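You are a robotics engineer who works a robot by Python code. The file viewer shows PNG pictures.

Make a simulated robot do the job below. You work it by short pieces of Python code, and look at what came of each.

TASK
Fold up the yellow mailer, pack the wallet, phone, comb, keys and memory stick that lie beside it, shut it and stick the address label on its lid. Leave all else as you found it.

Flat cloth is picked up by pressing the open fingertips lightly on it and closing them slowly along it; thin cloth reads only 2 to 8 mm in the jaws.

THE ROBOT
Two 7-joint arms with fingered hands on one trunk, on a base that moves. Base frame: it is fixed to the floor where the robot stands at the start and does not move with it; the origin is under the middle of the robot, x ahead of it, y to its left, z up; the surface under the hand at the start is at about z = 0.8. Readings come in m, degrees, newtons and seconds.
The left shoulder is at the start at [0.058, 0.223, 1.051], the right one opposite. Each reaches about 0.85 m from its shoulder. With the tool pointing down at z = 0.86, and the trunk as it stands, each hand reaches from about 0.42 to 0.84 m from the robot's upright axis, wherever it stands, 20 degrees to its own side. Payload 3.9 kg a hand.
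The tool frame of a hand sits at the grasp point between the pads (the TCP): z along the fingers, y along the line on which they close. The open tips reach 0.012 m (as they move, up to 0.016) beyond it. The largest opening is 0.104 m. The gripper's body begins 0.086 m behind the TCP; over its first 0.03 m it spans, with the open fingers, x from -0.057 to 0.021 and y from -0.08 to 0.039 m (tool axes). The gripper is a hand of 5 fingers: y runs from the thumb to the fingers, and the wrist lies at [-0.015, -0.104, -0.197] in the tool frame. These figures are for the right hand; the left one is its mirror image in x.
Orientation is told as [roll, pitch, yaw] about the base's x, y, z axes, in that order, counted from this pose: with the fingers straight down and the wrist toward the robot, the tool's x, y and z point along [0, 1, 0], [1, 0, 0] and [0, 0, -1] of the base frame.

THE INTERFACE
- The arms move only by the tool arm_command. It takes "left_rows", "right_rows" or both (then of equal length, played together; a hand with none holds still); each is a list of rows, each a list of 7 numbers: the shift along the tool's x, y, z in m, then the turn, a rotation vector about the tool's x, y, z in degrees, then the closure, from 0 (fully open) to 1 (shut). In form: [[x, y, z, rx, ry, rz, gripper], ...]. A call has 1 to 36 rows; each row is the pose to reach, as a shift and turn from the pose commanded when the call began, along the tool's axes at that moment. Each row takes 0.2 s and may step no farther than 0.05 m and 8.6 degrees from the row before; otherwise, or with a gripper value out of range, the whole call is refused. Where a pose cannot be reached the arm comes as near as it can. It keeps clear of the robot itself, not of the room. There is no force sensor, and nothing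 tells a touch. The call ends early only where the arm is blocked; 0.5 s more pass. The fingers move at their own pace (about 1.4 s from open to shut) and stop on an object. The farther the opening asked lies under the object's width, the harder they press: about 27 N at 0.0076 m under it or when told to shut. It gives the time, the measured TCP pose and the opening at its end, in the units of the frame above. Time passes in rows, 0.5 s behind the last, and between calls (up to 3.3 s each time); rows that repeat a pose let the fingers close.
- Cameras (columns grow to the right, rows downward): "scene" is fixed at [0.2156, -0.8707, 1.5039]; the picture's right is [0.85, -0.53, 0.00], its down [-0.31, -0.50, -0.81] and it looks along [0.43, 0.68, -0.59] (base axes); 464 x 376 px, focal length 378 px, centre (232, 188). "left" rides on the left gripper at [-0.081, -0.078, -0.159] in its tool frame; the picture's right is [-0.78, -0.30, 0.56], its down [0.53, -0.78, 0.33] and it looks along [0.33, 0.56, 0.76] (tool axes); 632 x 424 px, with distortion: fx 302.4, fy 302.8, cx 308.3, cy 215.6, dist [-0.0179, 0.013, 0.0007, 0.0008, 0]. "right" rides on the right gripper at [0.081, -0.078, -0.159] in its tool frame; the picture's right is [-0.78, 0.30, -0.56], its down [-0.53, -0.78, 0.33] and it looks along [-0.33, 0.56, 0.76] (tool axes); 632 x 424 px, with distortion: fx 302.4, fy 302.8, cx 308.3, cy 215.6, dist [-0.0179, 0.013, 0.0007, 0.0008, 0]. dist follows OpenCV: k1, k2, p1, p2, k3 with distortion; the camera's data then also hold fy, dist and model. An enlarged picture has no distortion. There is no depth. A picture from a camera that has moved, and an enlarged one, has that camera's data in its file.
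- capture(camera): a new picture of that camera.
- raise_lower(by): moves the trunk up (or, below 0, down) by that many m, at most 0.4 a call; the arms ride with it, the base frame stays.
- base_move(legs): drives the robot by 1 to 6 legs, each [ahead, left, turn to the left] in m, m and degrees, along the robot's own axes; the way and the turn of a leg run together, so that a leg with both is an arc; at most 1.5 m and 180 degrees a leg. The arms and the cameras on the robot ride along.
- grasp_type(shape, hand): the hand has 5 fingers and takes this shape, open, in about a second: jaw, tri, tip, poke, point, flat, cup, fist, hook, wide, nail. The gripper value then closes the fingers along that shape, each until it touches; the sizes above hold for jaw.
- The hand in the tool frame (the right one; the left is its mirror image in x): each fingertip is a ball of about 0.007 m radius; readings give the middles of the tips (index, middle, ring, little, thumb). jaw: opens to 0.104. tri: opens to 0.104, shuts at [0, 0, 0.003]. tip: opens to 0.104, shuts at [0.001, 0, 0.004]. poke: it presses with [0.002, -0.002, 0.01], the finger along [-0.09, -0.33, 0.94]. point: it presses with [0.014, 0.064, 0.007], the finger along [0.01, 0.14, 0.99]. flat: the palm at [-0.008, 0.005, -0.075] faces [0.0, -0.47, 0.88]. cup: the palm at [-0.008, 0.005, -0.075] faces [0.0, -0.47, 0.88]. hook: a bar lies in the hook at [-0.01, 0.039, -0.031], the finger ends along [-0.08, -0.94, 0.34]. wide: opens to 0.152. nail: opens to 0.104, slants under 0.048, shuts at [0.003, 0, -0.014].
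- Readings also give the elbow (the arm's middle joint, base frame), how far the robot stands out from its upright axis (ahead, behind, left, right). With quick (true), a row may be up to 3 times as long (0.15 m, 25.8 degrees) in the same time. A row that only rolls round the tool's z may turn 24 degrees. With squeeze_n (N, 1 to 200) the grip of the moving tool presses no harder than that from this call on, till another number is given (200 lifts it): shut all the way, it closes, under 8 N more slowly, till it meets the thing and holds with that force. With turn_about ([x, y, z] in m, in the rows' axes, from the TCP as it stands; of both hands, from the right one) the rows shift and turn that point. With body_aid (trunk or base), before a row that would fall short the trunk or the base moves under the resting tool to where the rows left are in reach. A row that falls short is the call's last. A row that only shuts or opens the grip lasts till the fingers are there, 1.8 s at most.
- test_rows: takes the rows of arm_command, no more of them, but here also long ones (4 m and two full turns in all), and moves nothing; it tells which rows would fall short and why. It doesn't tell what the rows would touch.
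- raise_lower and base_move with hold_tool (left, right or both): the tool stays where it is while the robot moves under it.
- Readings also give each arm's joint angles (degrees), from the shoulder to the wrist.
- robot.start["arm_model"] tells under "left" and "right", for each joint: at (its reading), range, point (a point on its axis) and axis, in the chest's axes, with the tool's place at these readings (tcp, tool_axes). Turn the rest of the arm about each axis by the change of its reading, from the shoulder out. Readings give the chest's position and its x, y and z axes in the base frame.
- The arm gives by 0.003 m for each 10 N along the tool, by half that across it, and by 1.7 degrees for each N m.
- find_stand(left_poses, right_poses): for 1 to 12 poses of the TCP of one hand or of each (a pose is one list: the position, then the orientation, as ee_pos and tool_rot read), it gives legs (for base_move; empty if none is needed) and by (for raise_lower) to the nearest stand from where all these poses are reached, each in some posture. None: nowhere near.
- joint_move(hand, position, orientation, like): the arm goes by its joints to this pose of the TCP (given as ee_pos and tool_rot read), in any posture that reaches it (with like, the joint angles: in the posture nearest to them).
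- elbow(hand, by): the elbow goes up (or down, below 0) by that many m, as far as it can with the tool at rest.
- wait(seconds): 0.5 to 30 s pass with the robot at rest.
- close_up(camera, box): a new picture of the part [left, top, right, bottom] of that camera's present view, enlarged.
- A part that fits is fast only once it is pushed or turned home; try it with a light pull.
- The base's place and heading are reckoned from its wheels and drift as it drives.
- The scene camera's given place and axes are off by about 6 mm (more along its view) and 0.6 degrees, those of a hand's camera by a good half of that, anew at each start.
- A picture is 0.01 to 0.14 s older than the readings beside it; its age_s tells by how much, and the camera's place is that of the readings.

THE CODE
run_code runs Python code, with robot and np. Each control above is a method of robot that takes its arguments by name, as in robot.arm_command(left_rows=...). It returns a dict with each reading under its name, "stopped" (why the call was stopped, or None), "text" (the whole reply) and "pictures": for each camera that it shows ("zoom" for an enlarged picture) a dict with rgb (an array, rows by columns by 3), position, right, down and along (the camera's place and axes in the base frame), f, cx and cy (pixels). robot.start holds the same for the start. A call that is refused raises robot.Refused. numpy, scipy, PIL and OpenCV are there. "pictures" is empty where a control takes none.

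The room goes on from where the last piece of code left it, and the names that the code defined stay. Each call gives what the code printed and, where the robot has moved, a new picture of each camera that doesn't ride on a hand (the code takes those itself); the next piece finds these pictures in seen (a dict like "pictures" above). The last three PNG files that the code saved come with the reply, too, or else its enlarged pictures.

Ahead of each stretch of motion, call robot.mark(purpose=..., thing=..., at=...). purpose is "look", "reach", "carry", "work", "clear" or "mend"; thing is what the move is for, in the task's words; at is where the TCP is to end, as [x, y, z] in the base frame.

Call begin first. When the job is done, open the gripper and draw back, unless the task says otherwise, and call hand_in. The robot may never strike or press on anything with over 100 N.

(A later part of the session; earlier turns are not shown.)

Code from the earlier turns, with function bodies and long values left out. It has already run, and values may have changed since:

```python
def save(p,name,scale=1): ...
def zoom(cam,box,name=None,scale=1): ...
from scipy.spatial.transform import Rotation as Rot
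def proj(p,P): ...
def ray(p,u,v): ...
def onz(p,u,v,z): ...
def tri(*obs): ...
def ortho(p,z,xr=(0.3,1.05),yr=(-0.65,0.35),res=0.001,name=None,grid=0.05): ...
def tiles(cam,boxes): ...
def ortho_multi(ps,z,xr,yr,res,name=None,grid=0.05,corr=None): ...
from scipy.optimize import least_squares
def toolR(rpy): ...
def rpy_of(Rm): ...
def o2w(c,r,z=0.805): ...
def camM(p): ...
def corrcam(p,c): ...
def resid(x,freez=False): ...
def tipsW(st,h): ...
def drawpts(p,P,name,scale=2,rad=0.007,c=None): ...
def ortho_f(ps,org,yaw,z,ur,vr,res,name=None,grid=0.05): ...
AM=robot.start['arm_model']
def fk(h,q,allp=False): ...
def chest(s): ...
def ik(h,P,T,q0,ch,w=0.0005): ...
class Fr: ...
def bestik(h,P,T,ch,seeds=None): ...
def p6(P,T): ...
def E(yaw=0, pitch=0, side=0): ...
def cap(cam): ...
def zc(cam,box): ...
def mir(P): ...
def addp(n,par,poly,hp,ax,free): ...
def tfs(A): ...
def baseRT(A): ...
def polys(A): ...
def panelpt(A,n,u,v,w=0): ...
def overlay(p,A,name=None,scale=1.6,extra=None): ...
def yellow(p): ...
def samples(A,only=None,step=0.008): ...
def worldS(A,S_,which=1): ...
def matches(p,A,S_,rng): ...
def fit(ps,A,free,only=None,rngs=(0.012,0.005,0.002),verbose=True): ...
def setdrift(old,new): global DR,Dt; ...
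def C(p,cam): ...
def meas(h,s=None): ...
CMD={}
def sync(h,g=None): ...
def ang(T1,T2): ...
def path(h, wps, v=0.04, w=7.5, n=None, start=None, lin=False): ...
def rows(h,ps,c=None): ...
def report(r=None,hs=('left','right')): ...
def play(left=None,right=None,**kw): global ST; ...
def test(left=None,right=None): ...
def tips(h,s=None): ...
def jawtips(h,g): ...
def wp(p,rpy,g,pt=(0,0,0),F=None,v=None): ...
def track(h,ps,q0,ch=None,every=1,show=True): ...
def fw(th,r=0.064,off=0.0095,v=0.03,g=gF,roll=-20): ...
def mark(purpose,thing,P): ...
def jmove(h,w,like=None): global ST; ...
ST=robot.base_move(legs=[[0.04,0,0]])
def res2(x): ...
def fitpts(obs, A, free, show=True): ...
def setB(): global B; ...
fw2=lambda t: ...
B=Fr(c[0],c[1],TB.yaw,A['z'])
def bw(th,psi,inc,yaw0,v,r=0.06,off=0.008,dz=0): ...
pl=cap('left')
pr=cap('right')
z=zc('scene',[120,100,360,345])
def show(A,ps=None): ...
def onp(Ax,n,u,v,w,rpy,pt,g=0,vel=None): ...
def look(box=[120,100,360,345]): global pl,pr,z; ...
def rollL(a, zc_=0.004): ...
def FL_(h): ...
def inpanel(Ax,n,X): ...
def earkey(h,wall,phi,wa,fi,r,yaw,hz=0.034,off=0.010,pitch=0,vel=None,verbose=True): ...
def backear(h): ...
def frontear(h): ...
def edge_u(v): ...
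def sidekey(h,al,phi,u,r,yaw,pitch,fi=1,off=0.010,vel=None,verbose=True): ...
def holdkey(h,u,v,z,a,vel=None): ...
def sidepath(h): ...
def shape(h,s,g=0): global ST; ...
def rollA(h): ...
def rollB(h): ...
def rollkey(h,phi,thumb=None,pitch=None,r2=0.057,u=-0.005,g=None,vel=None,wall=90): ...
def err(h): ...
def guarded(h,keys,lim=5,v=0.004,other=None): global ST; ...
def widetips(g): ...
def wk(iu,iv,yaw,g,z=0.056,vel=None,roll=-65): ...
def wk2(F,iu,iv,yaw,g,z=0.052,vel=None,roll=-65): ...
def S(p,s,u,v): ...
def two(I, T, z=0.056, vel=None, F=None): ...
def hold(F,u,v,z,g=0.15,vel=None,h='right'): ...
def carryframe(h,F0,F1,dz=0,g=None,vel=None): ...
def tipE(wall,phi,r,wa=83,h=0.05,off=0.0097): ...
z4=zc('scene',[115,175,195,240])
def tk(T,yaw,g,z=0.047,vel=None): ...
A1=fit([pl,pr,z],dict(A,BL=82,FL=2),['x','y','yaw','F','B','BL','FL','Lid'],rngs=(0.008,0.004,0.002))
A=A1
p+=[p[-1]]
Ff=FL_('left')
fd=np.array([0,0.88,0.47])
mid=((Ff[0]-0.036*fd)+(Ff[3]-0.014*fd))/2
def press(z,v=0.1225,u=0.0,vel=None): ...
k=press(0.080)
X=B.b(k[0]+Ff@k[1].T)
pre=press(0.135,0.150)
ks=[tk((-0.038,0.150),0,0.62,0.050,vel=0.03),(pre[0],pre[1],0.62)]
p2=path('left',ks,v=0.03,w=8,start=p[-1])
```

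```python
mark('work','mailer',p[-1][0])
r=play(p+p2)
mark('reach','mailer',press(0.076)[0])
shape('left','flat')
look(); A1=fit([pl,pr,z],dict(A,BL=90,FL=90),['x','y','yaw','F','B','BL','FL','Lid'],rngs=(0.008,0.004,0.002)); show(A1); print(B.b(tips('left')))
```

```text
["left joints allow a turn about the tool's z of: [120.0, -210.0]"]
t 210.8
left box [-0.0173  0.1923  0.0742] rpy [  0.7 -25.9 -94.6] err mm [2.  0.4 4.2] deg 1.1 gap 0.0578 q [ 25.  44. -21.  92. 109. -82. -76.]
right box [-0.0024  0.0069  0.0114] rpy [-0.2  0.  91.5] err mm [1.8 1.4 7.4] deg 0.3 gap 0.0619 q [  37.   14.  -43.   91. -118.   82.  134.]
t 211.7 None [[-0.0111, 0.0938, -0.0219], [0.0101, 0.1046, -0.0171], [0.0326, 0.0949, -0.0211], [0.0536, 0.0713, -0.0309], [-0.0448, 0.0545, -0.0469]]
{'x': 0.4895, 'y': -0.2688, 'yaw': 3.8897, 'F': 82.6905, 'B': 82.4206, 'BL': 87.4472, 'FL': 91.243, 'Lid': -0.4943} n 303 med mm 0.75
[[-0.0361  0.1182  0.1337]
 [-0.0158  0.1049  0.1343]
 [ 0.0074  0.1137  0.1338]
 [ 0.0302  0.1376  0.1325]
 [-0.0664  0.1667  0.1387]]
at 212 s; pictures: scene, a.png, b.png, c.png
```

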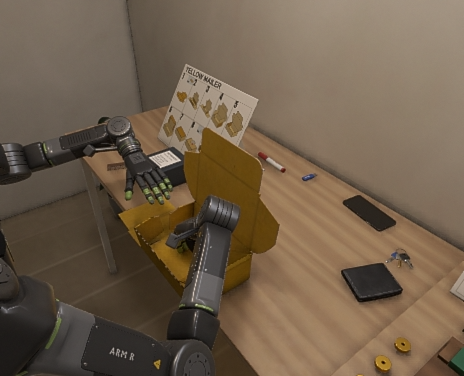

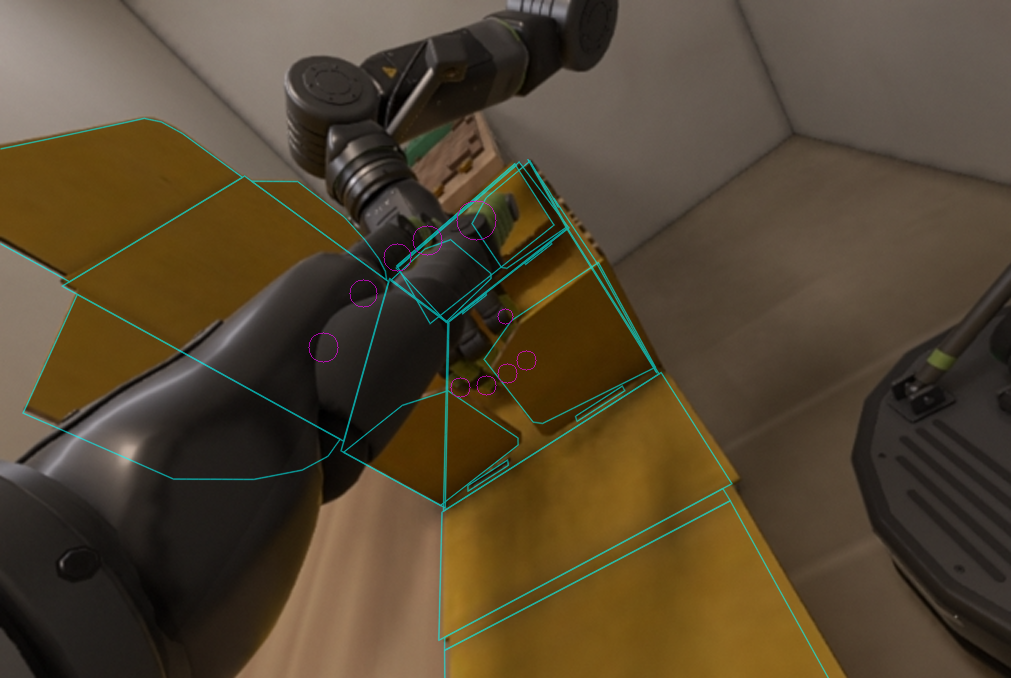

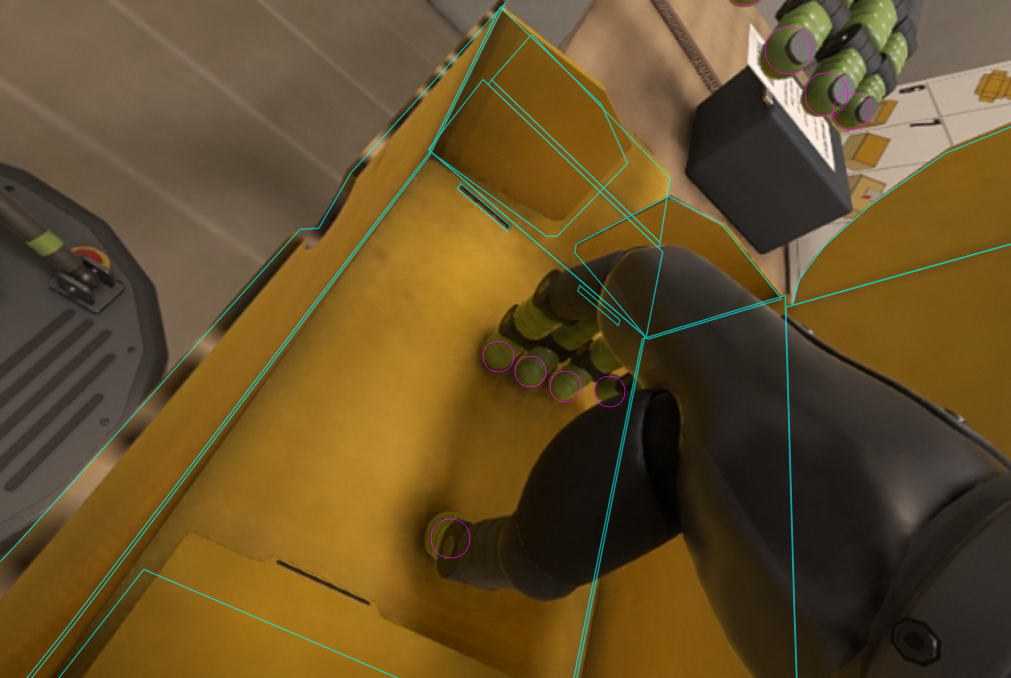

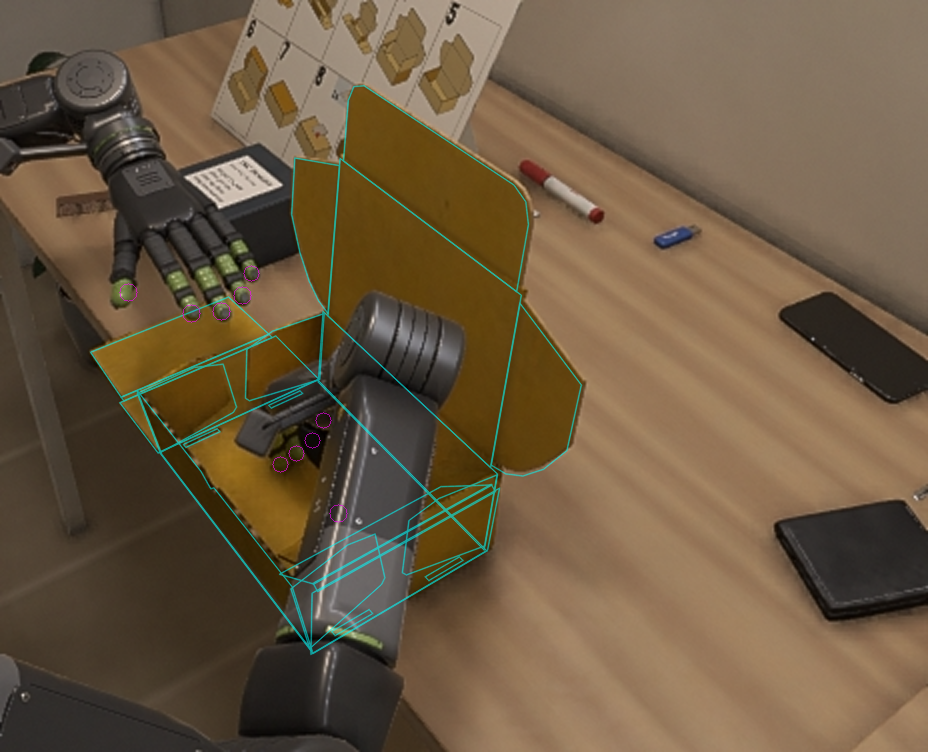

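```python
A=dict(A,BL=87,FL=86)
p=path('left',[press(0.098,0.124),press(0.074,0.124,vel=0.007)],v=0.025)
r=play(p)
look(); A1=fit([pr,z],dict(A,F=89,B=89),['F','B','BL','FL','Lid'],rngs=(0.008,0.004,0.002)); show(A1); print(B.b(tips('left')))
```

```text
["left joints allow a turn about the tool's z of: [120.0, -160.0]"]
t 214.0
left box [-0.0197  0.1665  0.0125] rpy [  0.6 -25.9 -94.4] err mm [-0.3  0.6  3.5] deg 1.1 gap 0.0961 q [ 23.  38. -25.  87. 104. -79. -82.]
right box [-0.0024  0.0069  0.0114] rpy [-0.2  0.  91.5] err mm [1.8 1.4 7.4] deg 0.3 gap 0.0619 q [  37.   14.  -43.   91. -118.   82.  134.]
{'F': 90.4248, 'B': 82.4572, 'BL': 91.2512, 'FL': 92.7028, 'Lid': -0.0887} n 131 med mm 0.62
[[-0.0372  0.0919  0.0769]
 [-0.0159  0.0787  0.0764]
 [ 0.0073  0.0867  0.0769]
 [ 0.0314  0.1102  0.0784]
 [-0.062   0.1404  0.0793]]
at 214 s; pictures: scene, a.png, b.png, c.png
```

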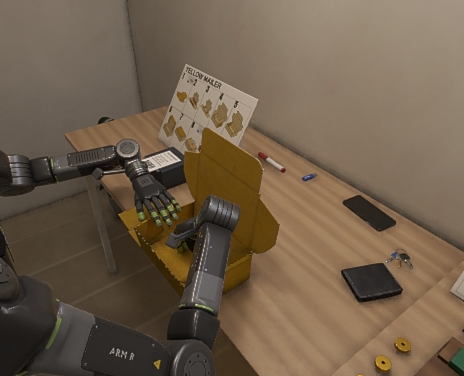

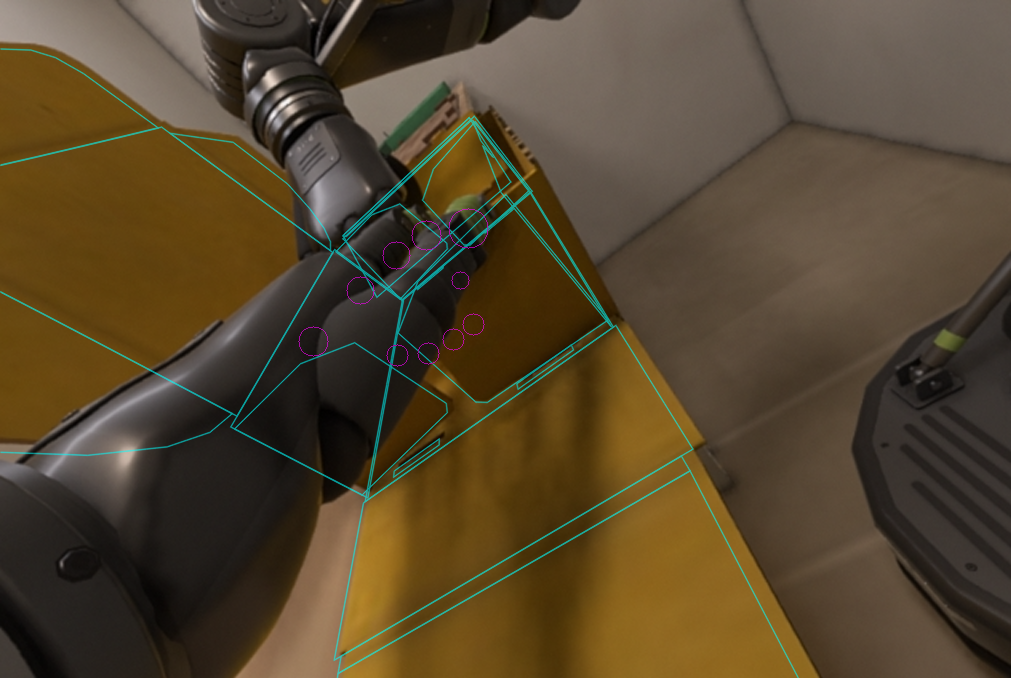

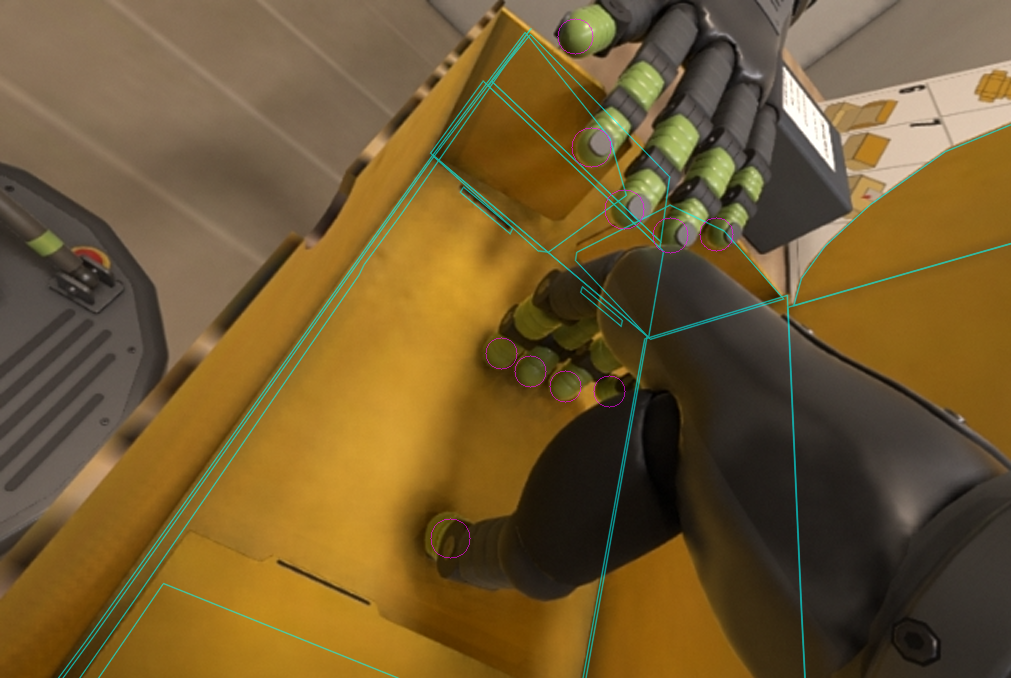

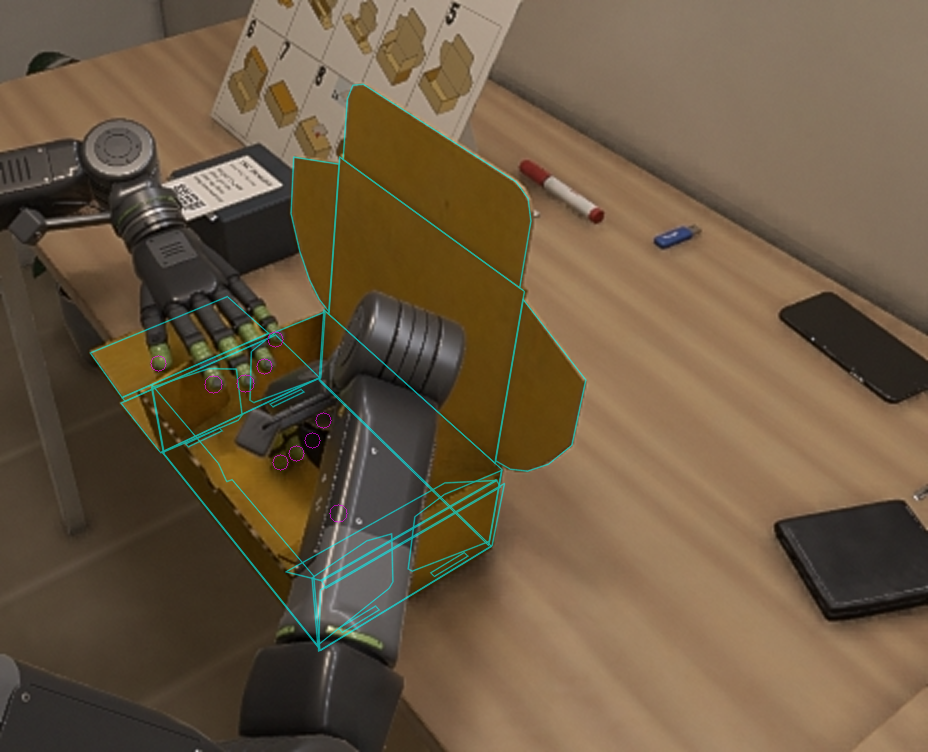

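```python
A=fit([pr,z],A,['F','B','BL','FL','Lid'],rngs=(0.005,0.003,0.002))
z5=zc('right',[300,0,520,170]); overlay(z5,A,'a.png',1.5,extra=tips('left'))
z4=zc('scene',[145,190,215,250]); overlay(z4,A,'b.png',1.5,extra=tips('left'))
z3=zc('left',[200,90,400,290]); save(z3,'c.png',1.5)
```

```text
{'F': 80.9165, 'B': 82.3256, 'BL': 86.9853, 'FL': 76.4772, 'Lid': 0.2847} n 206 med mm 0.47
at 214 s; pictures: a.png, b.png, c.png
```

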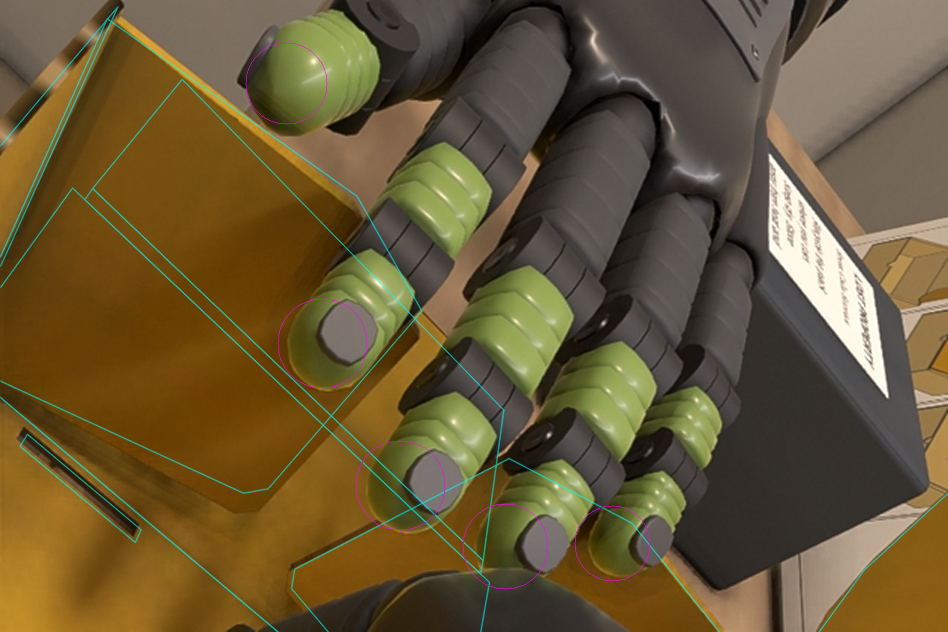

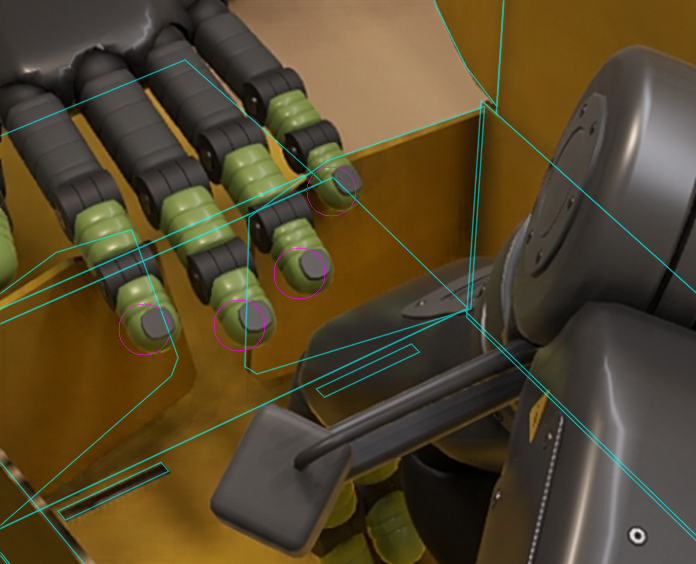

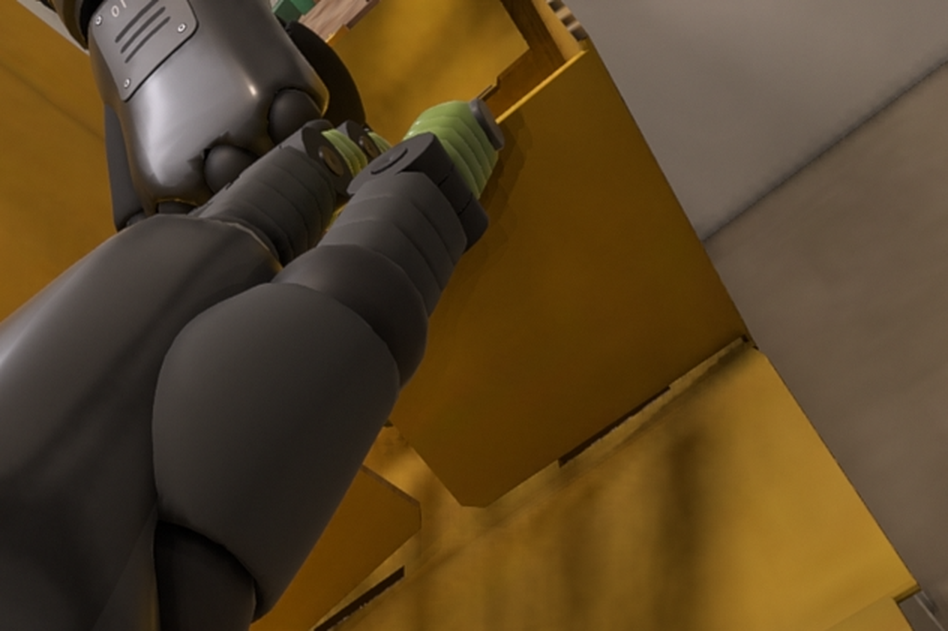

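```python
print(np.array(AM['left']['range']))
A=fitpts([(z5,1.5,(247,511),'FL',-0.082,0.193),(z5,1.5,(418,335),'FL',-0.1385,0.197),(z4,1.5,(192,378),'FL',-0.086,0.197)],A,['FL','F'])
for n,su in(('FL',-1),('BL',1)): print(n,[B.b(panelpt(A,n,su*(0.1545-0.004*r_/0.05),0.1225+r_,-0.00135)).round(4).tolist() for r_ in(0.02,0.04,0.05)])
up=press(0.165,0.135)
for rl in(0,-12,-25):
    k=wp((0,0.127,0.105),(rl,0,0),0.2); p=path('left',[up,k,wp((0,0.127,0.08),(rl,0,0),0.3)],v=0.03,w=8)
    print(rl,len(p)); q=track('left',p,ST['left_joint angles'],every=5)
```

```text
[[ -66.  170.]
 [ -23.  147.]
 [-147.  147.]
 [   2.  144.]
 [-164.  164.]
 [-115.  115.]
 [-172.  172.]]
{'FL': 82.4222, 'F': 80.8825} res mm [-1.6  0.9  0.6  0.1  0.7 -2.7]
FL [[-0.071, 0.1257, 0.0756], [-0.0511, 0.1283, 0.0772], [-0.0412, 0.1296, 0.0779]]
BL [[0.0688, 0.1241, 0.0754], [0.0488, 0.1252, 0.0765], [0.0388, 0.1257, 0.077]]
0 16
0 [ 25.  41. -24.  91. 105. -80. -76.] err 0.000 0.0 margin 35 elbow [-0.28  0.43  0.16] wrist [0.01 0.35 0.18]
5 [ 20.  48. -20. 110.  93. -65. -43.] err 0.000 0.0 margin 34 elbow [-0.31  0.47  0.18] wrist [-0.04  0.33  0.25]
10 [ 21.  38. -24. 127.  43. -75.  16.] err 0.000 0.0 margin 17 elbow [-0.29  0.42  0.14] wrist [-0.1   0.24  0.28]
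15 [  26.   24.  -36.  125.   11. -101.   44.] err 0.000 0.0 margin 14 elbow [-0.26  0.35  0.11] wrist [-0.1   0.14  0.28]
-12 16
0 [ 25.  41. -24.  91. 105. -80. -76.] err 0.000 0.0 margin 35 elbow [-0.28  0.43  0.16] wrist [0.01 0.35 0.18]
5 [ 21.  48. -20. 108.  97. -66. -45.] err 0.000 0.0 margin 36 elbow [-0.31  0.46  0.18] wrist [-0.04  0.34  0.24]
10 [ 18.  41. -21. 124.  52. -67.  15.] err 0.000 0.0 margin 20 elbow [-0.31  0.44  0.15] wrist [-0.09  0.26  0.27]
15 [ 21.  28. -29. 126.  21. -90.  47.] err 0.000 0.0 margin 18 elbow [-0.28  0.37  0.11] wrist [-0.1   0.18  0.27]
-25 16
0 [ 25.  41. -24.  91. 105. -80. -76.] err 0.000 0.0 margin 35 elbow [-0.28  0.43  0.16] wrist [0.01 0.35 0.18]
5 [ 21.  47. -19. 105. 101. -67. -47.] err 0.000 0.0 margin 39 elbow [-0.31  0.46  0.17] wrist [-0.03  0.35  0.24]
10 [ 16.  44. -20. 121.  64. -59.  12.] err 0.000 0.0 margin 23 elbow [-0.32  0.45  0.16] wrist [-0.08  0.29  0.25]
15 [ 15.  32. -22. 126.  32. -77.  49.] err 0.000 0.0 margin 18 elbow [-0.31  0.39  0.12] wrist [-0.1   0.22  0.25]
at 214 s; pictures: none, as the robot has not moved
```

```python
def twoj(I,T,z,roll=-10,vel=None):
    I=np.array(I);T=np.array(T); span=np.linalg.norm(I-T); g=float(np.clip((0.119-span)/0.104,0,1))
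    t=jawtips('left',g); best=None
    for yaw in np.arange(-25,25,0.1):
        d=toolR((roll,0,yaw))@(t[0]-t[4]); e=abs(np.cross(d[:2],I-T))
        if best is None or e<best[0]: best=(e,yaw)
    m=(I+T)/2
    return wp((m[0],m[1],z),(roll,0,best[1]),g,(t[0]+t[4])/2,v=vel)
hov=twoj((0.050,0.125),(-0.052,0.128),0.094); print(rpy_of(B.R.T@hov[1]),hov[2],B.b(hov[0]+jawtips('left',hov[2])@hov[1].T))
mark('reach','mailer',hov[0])
r=play(path('left',[press(0.160,0.137)],v=0.04))
shape('left','jaw')
k=(hov[0]+B.R@np.array([0,0.006,0.014]),hov[1],hov[2])
r=play(path('left',[k,hov+(0.01,)],v=0.03,w=8))
look(); show(A); print(B.b(tips('left')))
```

```text
[-10.    0.    1.7] 0.163037422017599 [[ 0.0501  0.125   0.094 ]
 [ 0.0496  0.1416  0.0903]
 [ 0.0501  0.1589  0.0913]
 [ 0.0474  0.1767  0.1063]
 [-0.0521  0.128   0.094 ]]
["left joints allow a turn about the tool's z of: [130.0, -200.0]"]
t 215.1
left box [-0.0195  0.1795  0.0961] rpy [  0.6 -25.8 -94.4] err mm [-0.2  0.6  1.1] deg 1.0 gap 0.0961 q [ 26.  44. -21.  95. 108. -82. -71.]
right box [-0.0024  0.0069  0.0114] rpy [-0.2  0.  91.5] err mm [1.8 1.4 7.4] deg 0.3 gap 0.0619 q [  37.   14.  -43.   91. -118.   82.  134.]
t 216.0 None [[-0.0054, 0.0604, 0.0014], [0.0116, 0.0615, 0.0036], [0.0277, 0.0629, -0.0011], [0.045, 0.0591, -0.0211], [-0.0099, -0.0536, 0.0041]]
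["left joints allow a turn about the tool's z of: [240.0, -30.0]"]
t 219.7
left box [-0.0007  0.1308  0.1019] rpy [-10.8  -0.3   1.3] err mm [-0.1  0.9  5.8] deg 0.9 gap 0.0853 q [ 27.  32. -33. 129.  24. -94.  54.]
right box [-0.0024  0.0068  0.0114] rpy [-0.2  0.  91.5] err mm [1.8 1.3 7.4] deg 0.3 gap 0.0621 q [  37.   14.  -43.   91. -118.   82.  134.]
[[ 0.0509  0.1251  0.0991]
 [ 0.0495  0.1419  0.0963]
 [ 0.0499  0.1594  0.0969]
 [ 0.0501  0.1762  0.1096]
 [-0.0528  0.1284  0.0983]]
at 220 s; pictures: scene, a.png, b.png, c.png
```

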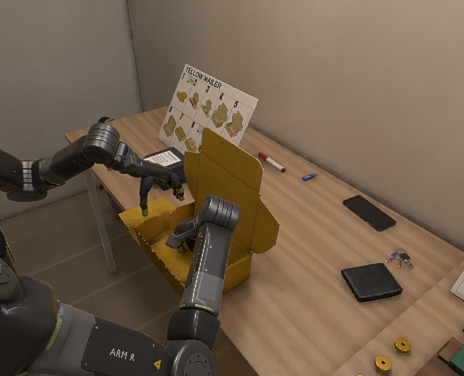

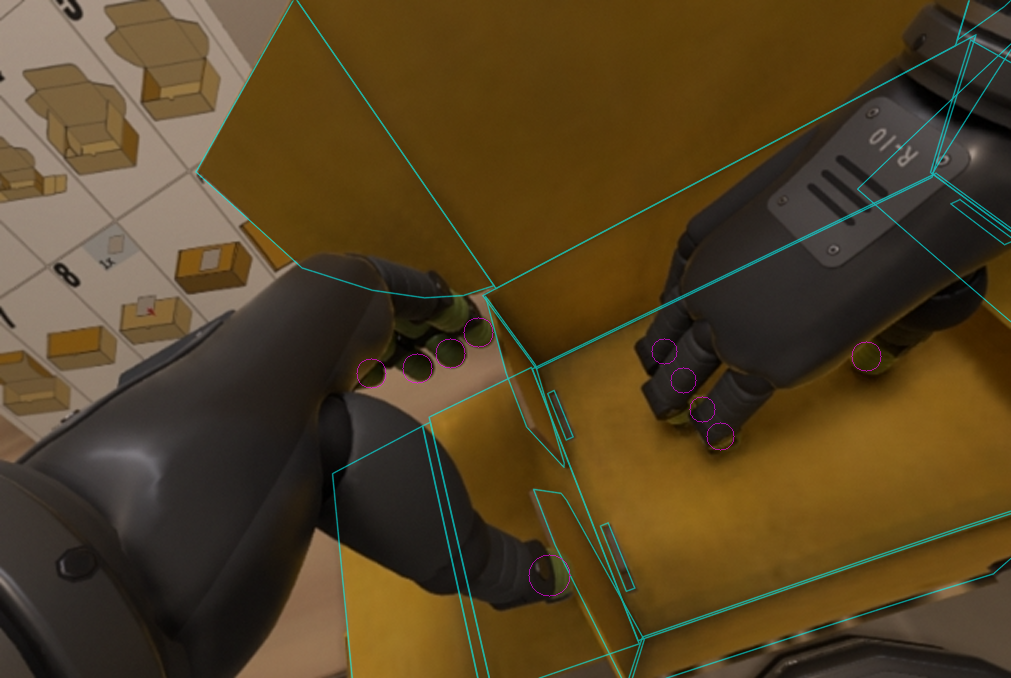

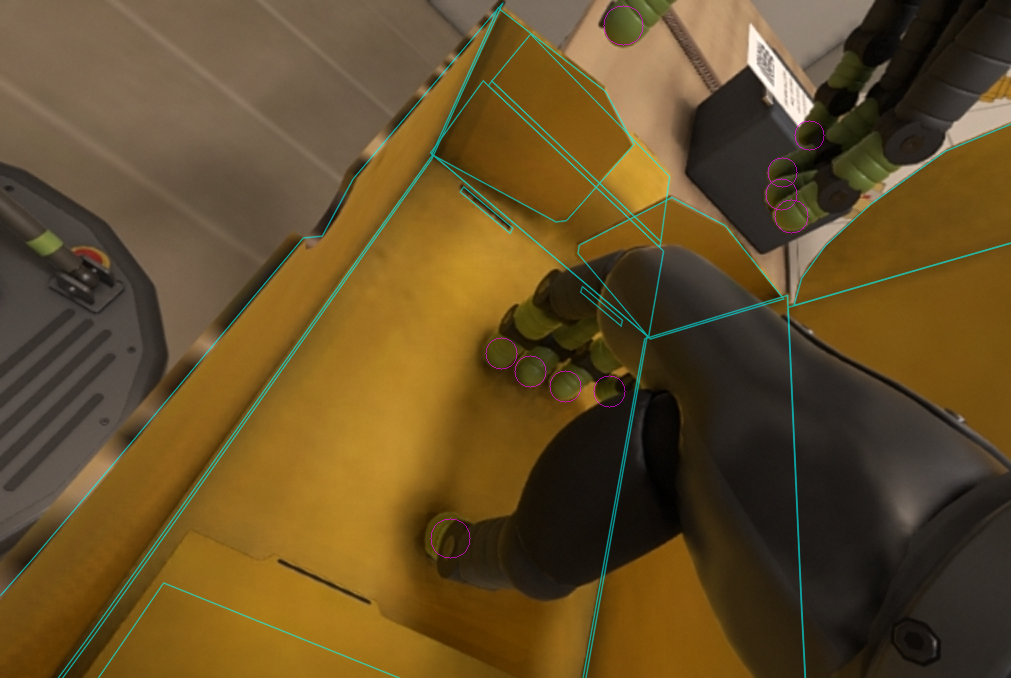

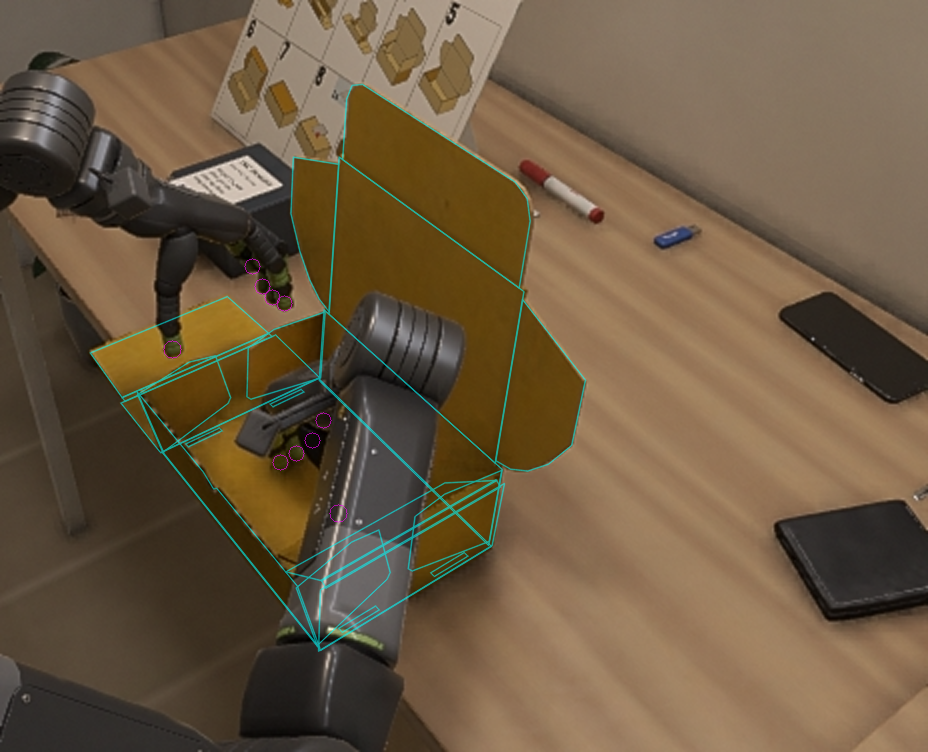

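```python
k1=twoj((0.050,0.1250),(-0.052,0.1283),0.0785); k1=(k1[0],k1[1],CMD['left'][2])
k2=twoj((0.039,0.1250),(-0.039,0.1275),0.0715)
p=path('left',[k1],n=3); p+=[p[-1]]; p+=path('left',[k2],n=5,start=p[-1])
mark('work','mailer',k2[0])
r=play(p)
look(); A1=fit([pl,pr,z],dict(A,F=88,B=88),['F','B','BL','FL','Lid'],rngs=(0.008,0.004,0.002)); show(A1); print(B.b(tips('left')))
```

```text
["left joints allow a turn about the tool's z of: [240.0, -30.0]"]
t 221.9
left box [0.003  0.1301 0.083 ] rpy [-11.1  -0.6   2.5] err mm [2.6 0.4 9.2] deg 1.3 gap 0.0584 q [ 25.  32. -34. 127.  21. -90.  54.]
right box [-0.0025  0.0067  0.0114] rpy [-0.3  0.  91.5] err mm [1.7 1.2 7.4] deg 0.4 gap 0.0624 q [  37.   14.  -43.   91. -118.   82.  134.]
{'F': 83.5402, 'B': 86.0109, 'BL': 87.724, 'FL': 78.2232, 'Lid': -0.5207} n 286 med mm 0.73
[[ 0.045   0.1249  0.0808]
 [ 0.0403  0.1417  0.0775]
 [ 0.0405  0.1579  0.078 ]
 [ 0.0427  0.1764  0.0866]
 [-0.0279  0.1287  0.0808]]
at 223 s; pictures: scene, a.png, b.png, c.png
```

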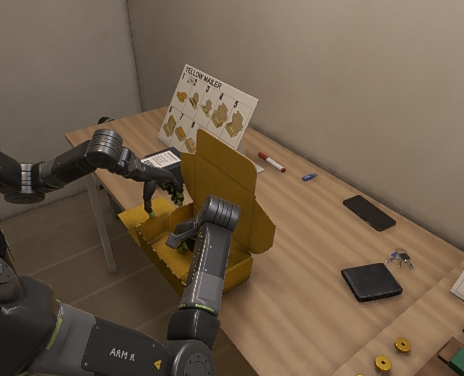

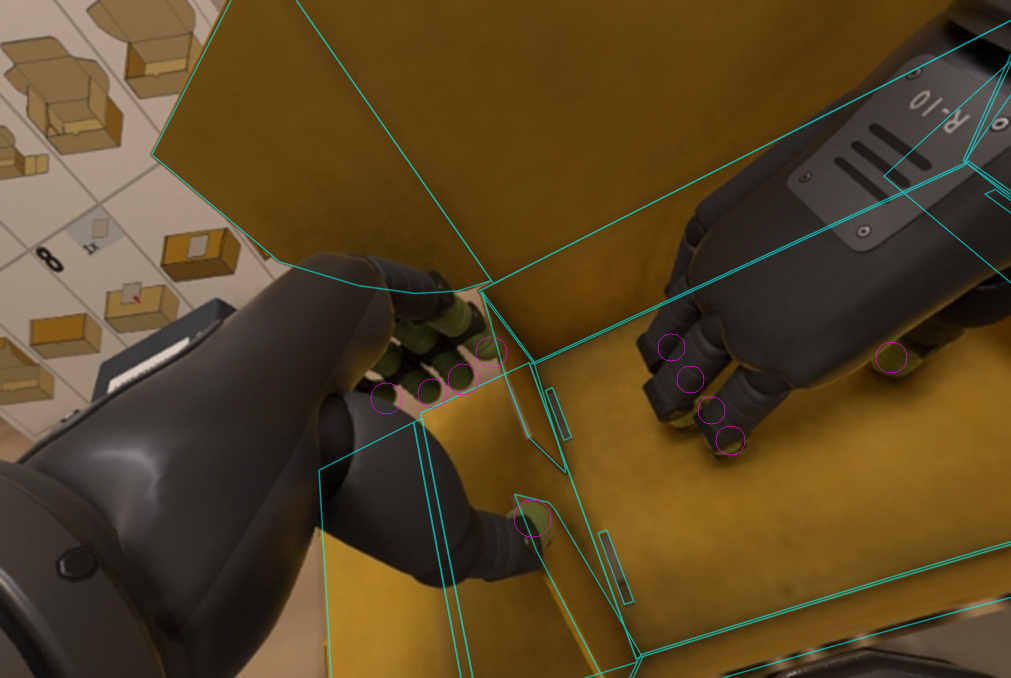

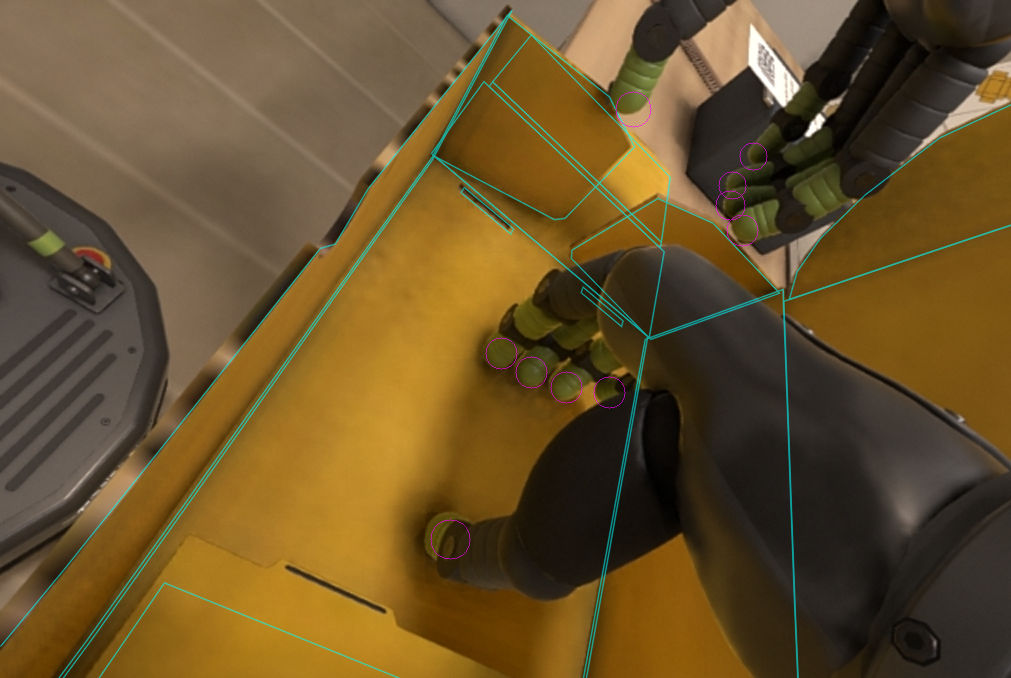

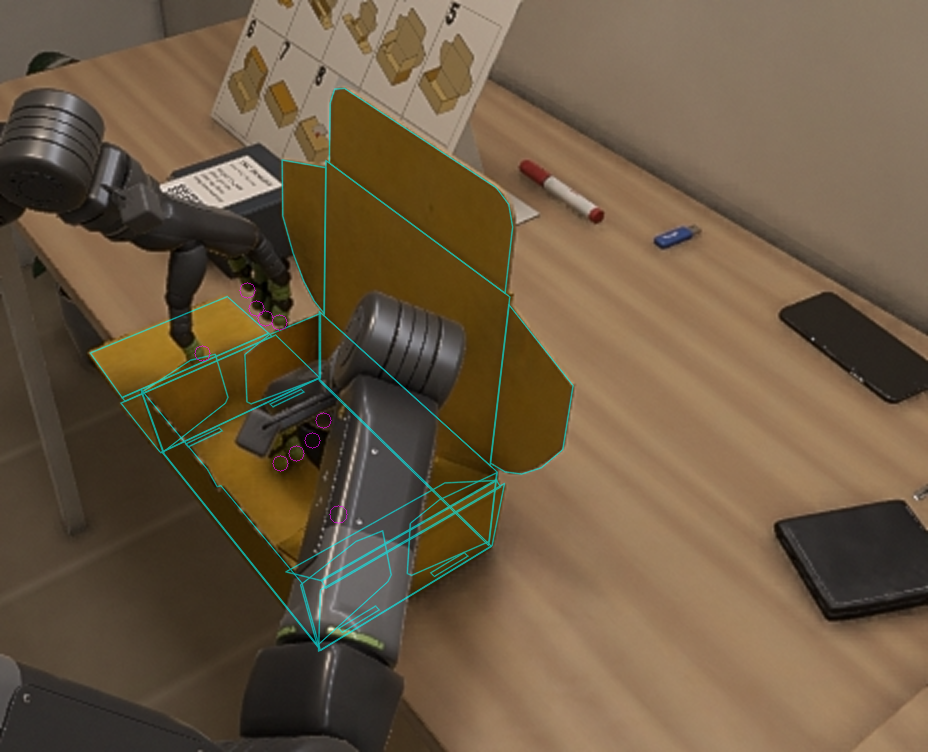

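```python
A=A1
P,T,g=CMD['left']; T2=B.R@Rot.from_euler('y',-2.5,degrees=True).as_matrix()@B.R.T@T
k=(P+B.R@np.array([0.001,0,-0.005]),T2,(0.104-0.043)/0.104)
r=play(path('left',[k],n=5))
look(); A1=fit([pl,pr,z],dict(A,F=87,B=89),['F','B','BL','FL','Lid'],rngs=(0.008,0.004,0.002)); show(A1); print(B.b(tips('left')))
```

```text
["left joints allow a turn about the tool's z of: [240.0, -30.0]"]
t 225.7
left box [-0.0004  0.1287  0.075 ] rpy [-11.1  -2.8   2.4] err mm [-1.7 -1.1  6.2] deg 1.1 gap 0.0378 q [ 22.  33. -35. 128.  18. -87.  55.]
right box [-0.0024  0.0068  0.0114] rpy [-0.2 -0.1 91.6] err mm [1.8 1.3 7.4] deg 0.2 gap 0.0622 q [  37.   14.  -43.   91. -118.   82.  134.]
{'F': 82.771, 'B': 89.6496, 'BL': 90.3941, 'FL': 75.0724, 'Lid': 0.2428} n 247 med mm 0.65
[[ 0.02    0.123   0.0751]
 [ 0.028   0.1397  0.0705]
 [ 0.0278  0.1571  0.072 ]
 [ 0.0281  0.1741  0.0792]
 [-0.0264  0.1254  0.0709]]
at 226 s; pictures: scene, a.png, b.png, c.png
```

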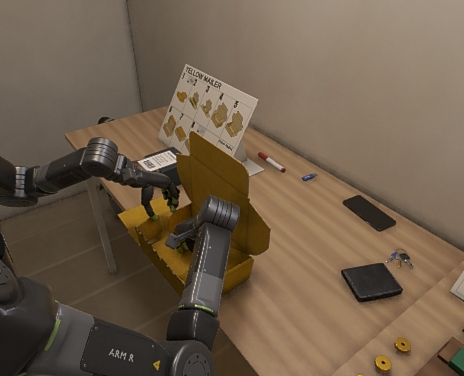

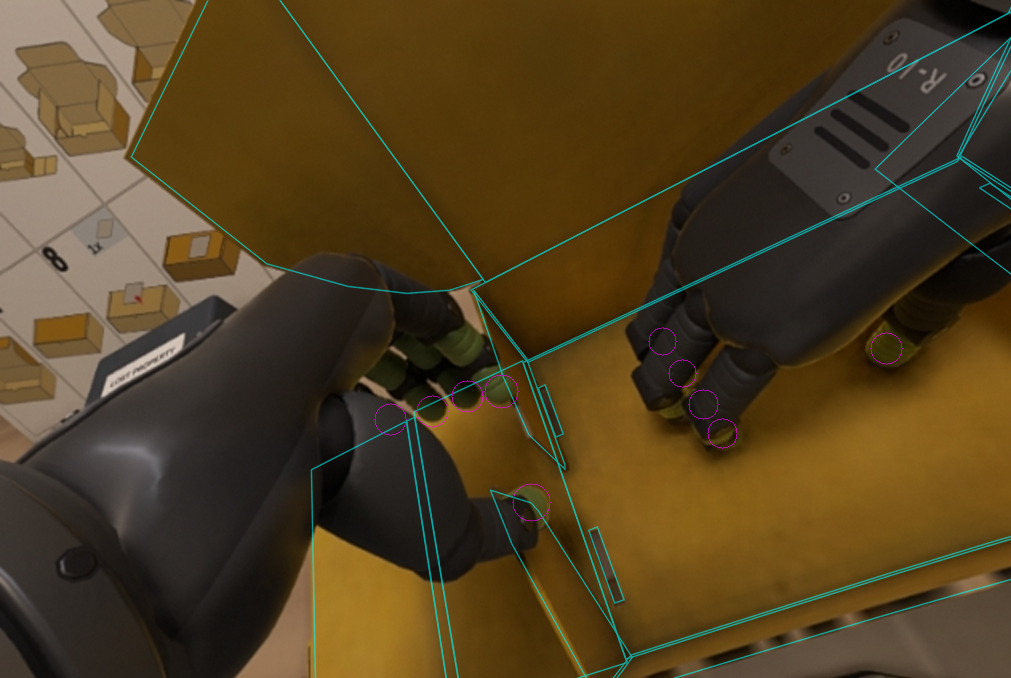

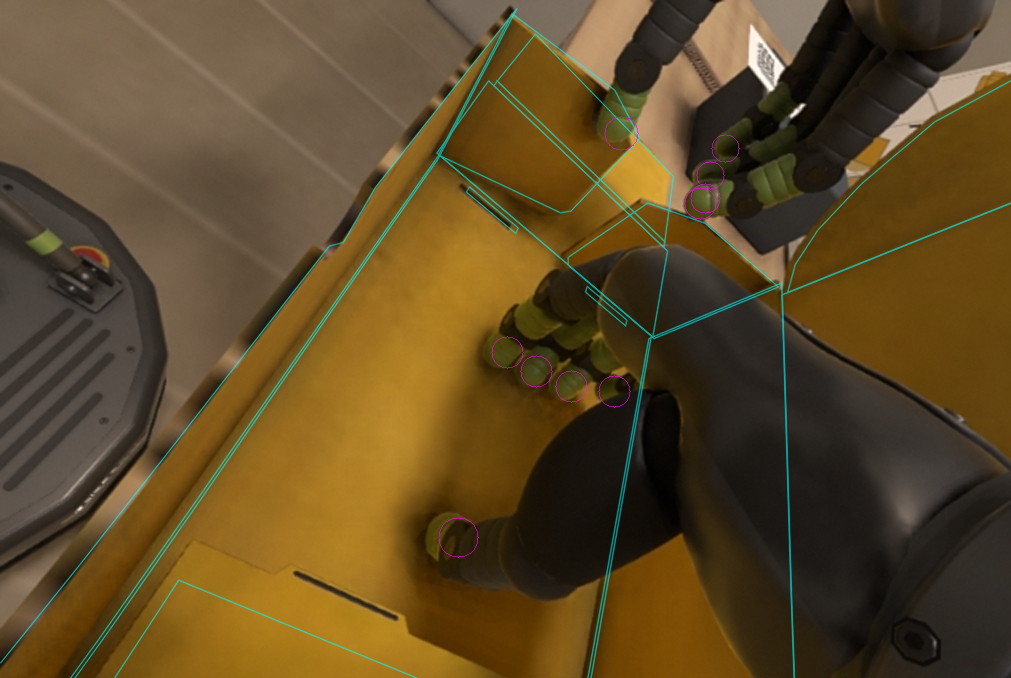

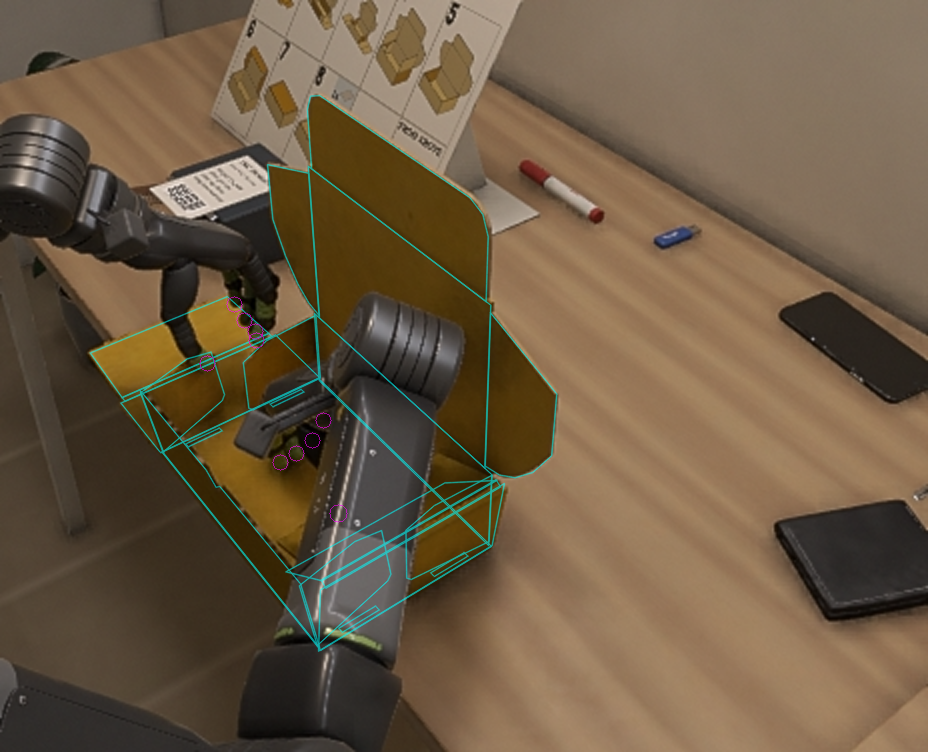

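```python
def two3(I,T,roll=-15,dz=-0.0055,vel=None,g=None):
    I=np.array(I,float);T=np.array(T,float); span=np.linalg.norm(I-T)
    gg=float(np.clip((0.119-span)/0.104,0,1)) if g is None else g; t=jawtips('left',gg); e=(I-T)/span
    f=lambda x:(lambda d:d/np.linalg.norm(d)-e)(toolR((roll,x[0],x[1]))@(t[0]-t[4]))
    s=least_squares(f,[0,0]); return wp(T+[0,0,dz],(roll,s.x[0],s.x[1]),gg,t[4],v=vel)
P,T,g=CMD['left']
L1=(P+np.array([0,0,0.020]),T,0.40)
L2=two3((0.013,0.125,0.104),(-0.104,0.112,0.092),g=0)
L3=two3((0.013,0.125,0.090),(-0.104,0.112,0.070),g=0)
L4=two3((0.029,0.125,0.089),(-0.0875,0.112,0.070),g=0)
L5=two3((0.030,0.125,0.081),(-0.0875,0.112,0.070),g=0)
L6=two3((0.020,0.124,0.072),(-0.0875,0.112,0.070),g=0.10)
for k in (L2,L3,L4,L5,L6): print(np.round(rpy_of(B.R.T@k[1]),1),B.b(k[0]+jawtips('left',k[2])@k[1].T)[[0,4]].round(4).tolist())
p=[];st=CMD['left']
for k,n in((L1,2),(L2,4),(L3,2),(L4,2),(L5,2),(L6,3)):
    p+=path('left',[k],n=n,start=st); st=p[-1]
q=track('left',p,ST['left_joint angles'],every=3); test(p)
```

```text
[-15.   -5.5   9.3] [[0.0138, 0.1251, 0.0986], [-0.104, 0.112, 0.0865]]
[-15.   -9.4   9.3] [[0.0128, 0.125, 0.0845], [-0.104, 0.112, 0.0645]]
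[-15.   -8.9   9.3] [[0.0294, 0.125, 0.0836], [-0.0875, 0.112, 0.0645]]
[-15.   -5.    9.2] [[0.0304, 0.125, 0.0755], [-0.0875, 0.112, 0.0645]]
[-15.   -0.8   9.6] [[0.0206, 0.1241, 0.0665], [-0.0875, 0.112, 0.0645]]
0 [ 24.  32. -36. 127.  18. -89.  54.] err 0.000 0.0 margin 17 elbow [-0.28  0.39  0.13] wrist [-0.11  0.17  0.27]
3 [ 21.  32. -35. 134.  14. -92.  59.] err 0.000 0.0 margin 10 elbow [-0.29  0.39  0.12] wrist [-0.14  0.17  0.27]
6 [ 14.  33. -37. 139.   5. -90.  64.] err 0.000 0.0 margin 5 elbow [-0.32  0.39  0.11] wrist [-0.18  0.17  0.26]
9 [ 14.  33. -38. 135.   3. -86.  64.] err 0.000 0.0 margin 9 elbow [-0.32  0.39  0.11] wrist [-0.17  0.17  0.24]
12 [ 16.  32. -36. 133.  10. -89.  63.] err 0.000 0.0 margin 11 elbow [-0.31  0.39  0.11] wrist [-0.16  0.17  0.25]
14 [ 17.  31. -35. 133.  12. -91.  63.] err 0.000 0.0 margin 11 elbow [-0.31  0.39  0.11] wrist [-0.15  0.17  0.25]
15 rows: every row is in reach
left fingertips at the last pose, as now bent (base frame): [[0.474, -0.15, 0.874], [0.475, -0.133, 0.869], [0.472, -0.117, 0.868], [0.47, -0.099, 0.875], [0.423, -0.157, 0.872]]
at 226 s; pictures: scene
```

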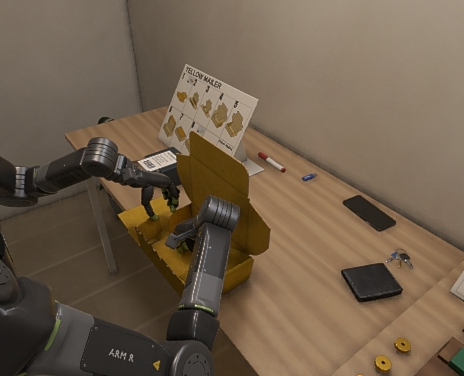

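```python
mark('work','mailer',L6[0])
pp=p[:6]+[p[5]]+p[6:10]
r=play(pp)
look(); A1=fit([pl,pr,z],dict(A,F=89,B=83,FL=78,BL=89),['x','y','yaw','F','B','BL','FL','Lid'],rngs=(0.008,0.004,0.002)); show(A1); print(B.b(tips('left')))
```

```text
["left joints allow a turn about the tool's z of: [310.0, -50.0]"]
t 229.3
left box [-0.0302  0.1225  0.0801] rpy [-15.8  -9.1   9.1] err mm [-0.8  0.5  4.4] deg 0.9 gap 0.1043 q [ 14.  33. -37. 136.   4. -85.  64.]
right box [-0.0019  0.0068  0.0113] rpy [-0.2 -0.2 91.5] err mm [2.3 1.3 7.3] deg 0.3 gap 0.0623 q [  37.   14.  -43.   91. -118.   82.  134.]
{'x': 0.4919, 'y': -0.2684, 'yaw': 4.6186, 'F': 89.7612, 'B': 82.1525, 'BL': 88.6875, 'FL': 76.6297, 'Lid': 0.535} n 315 med mm 0.56
[[ 0.0282  0.1245  0.0882]
 [ 0.0266  0.1411  0.0827]
 [ 0.0252  0.159   0.0825]
 [ 0.0151  0.177   0.095 ]
 [-0.0881  0.1129  0.0692]]
at 229 s; pictures: scene, a.png, b.png, c.png
```

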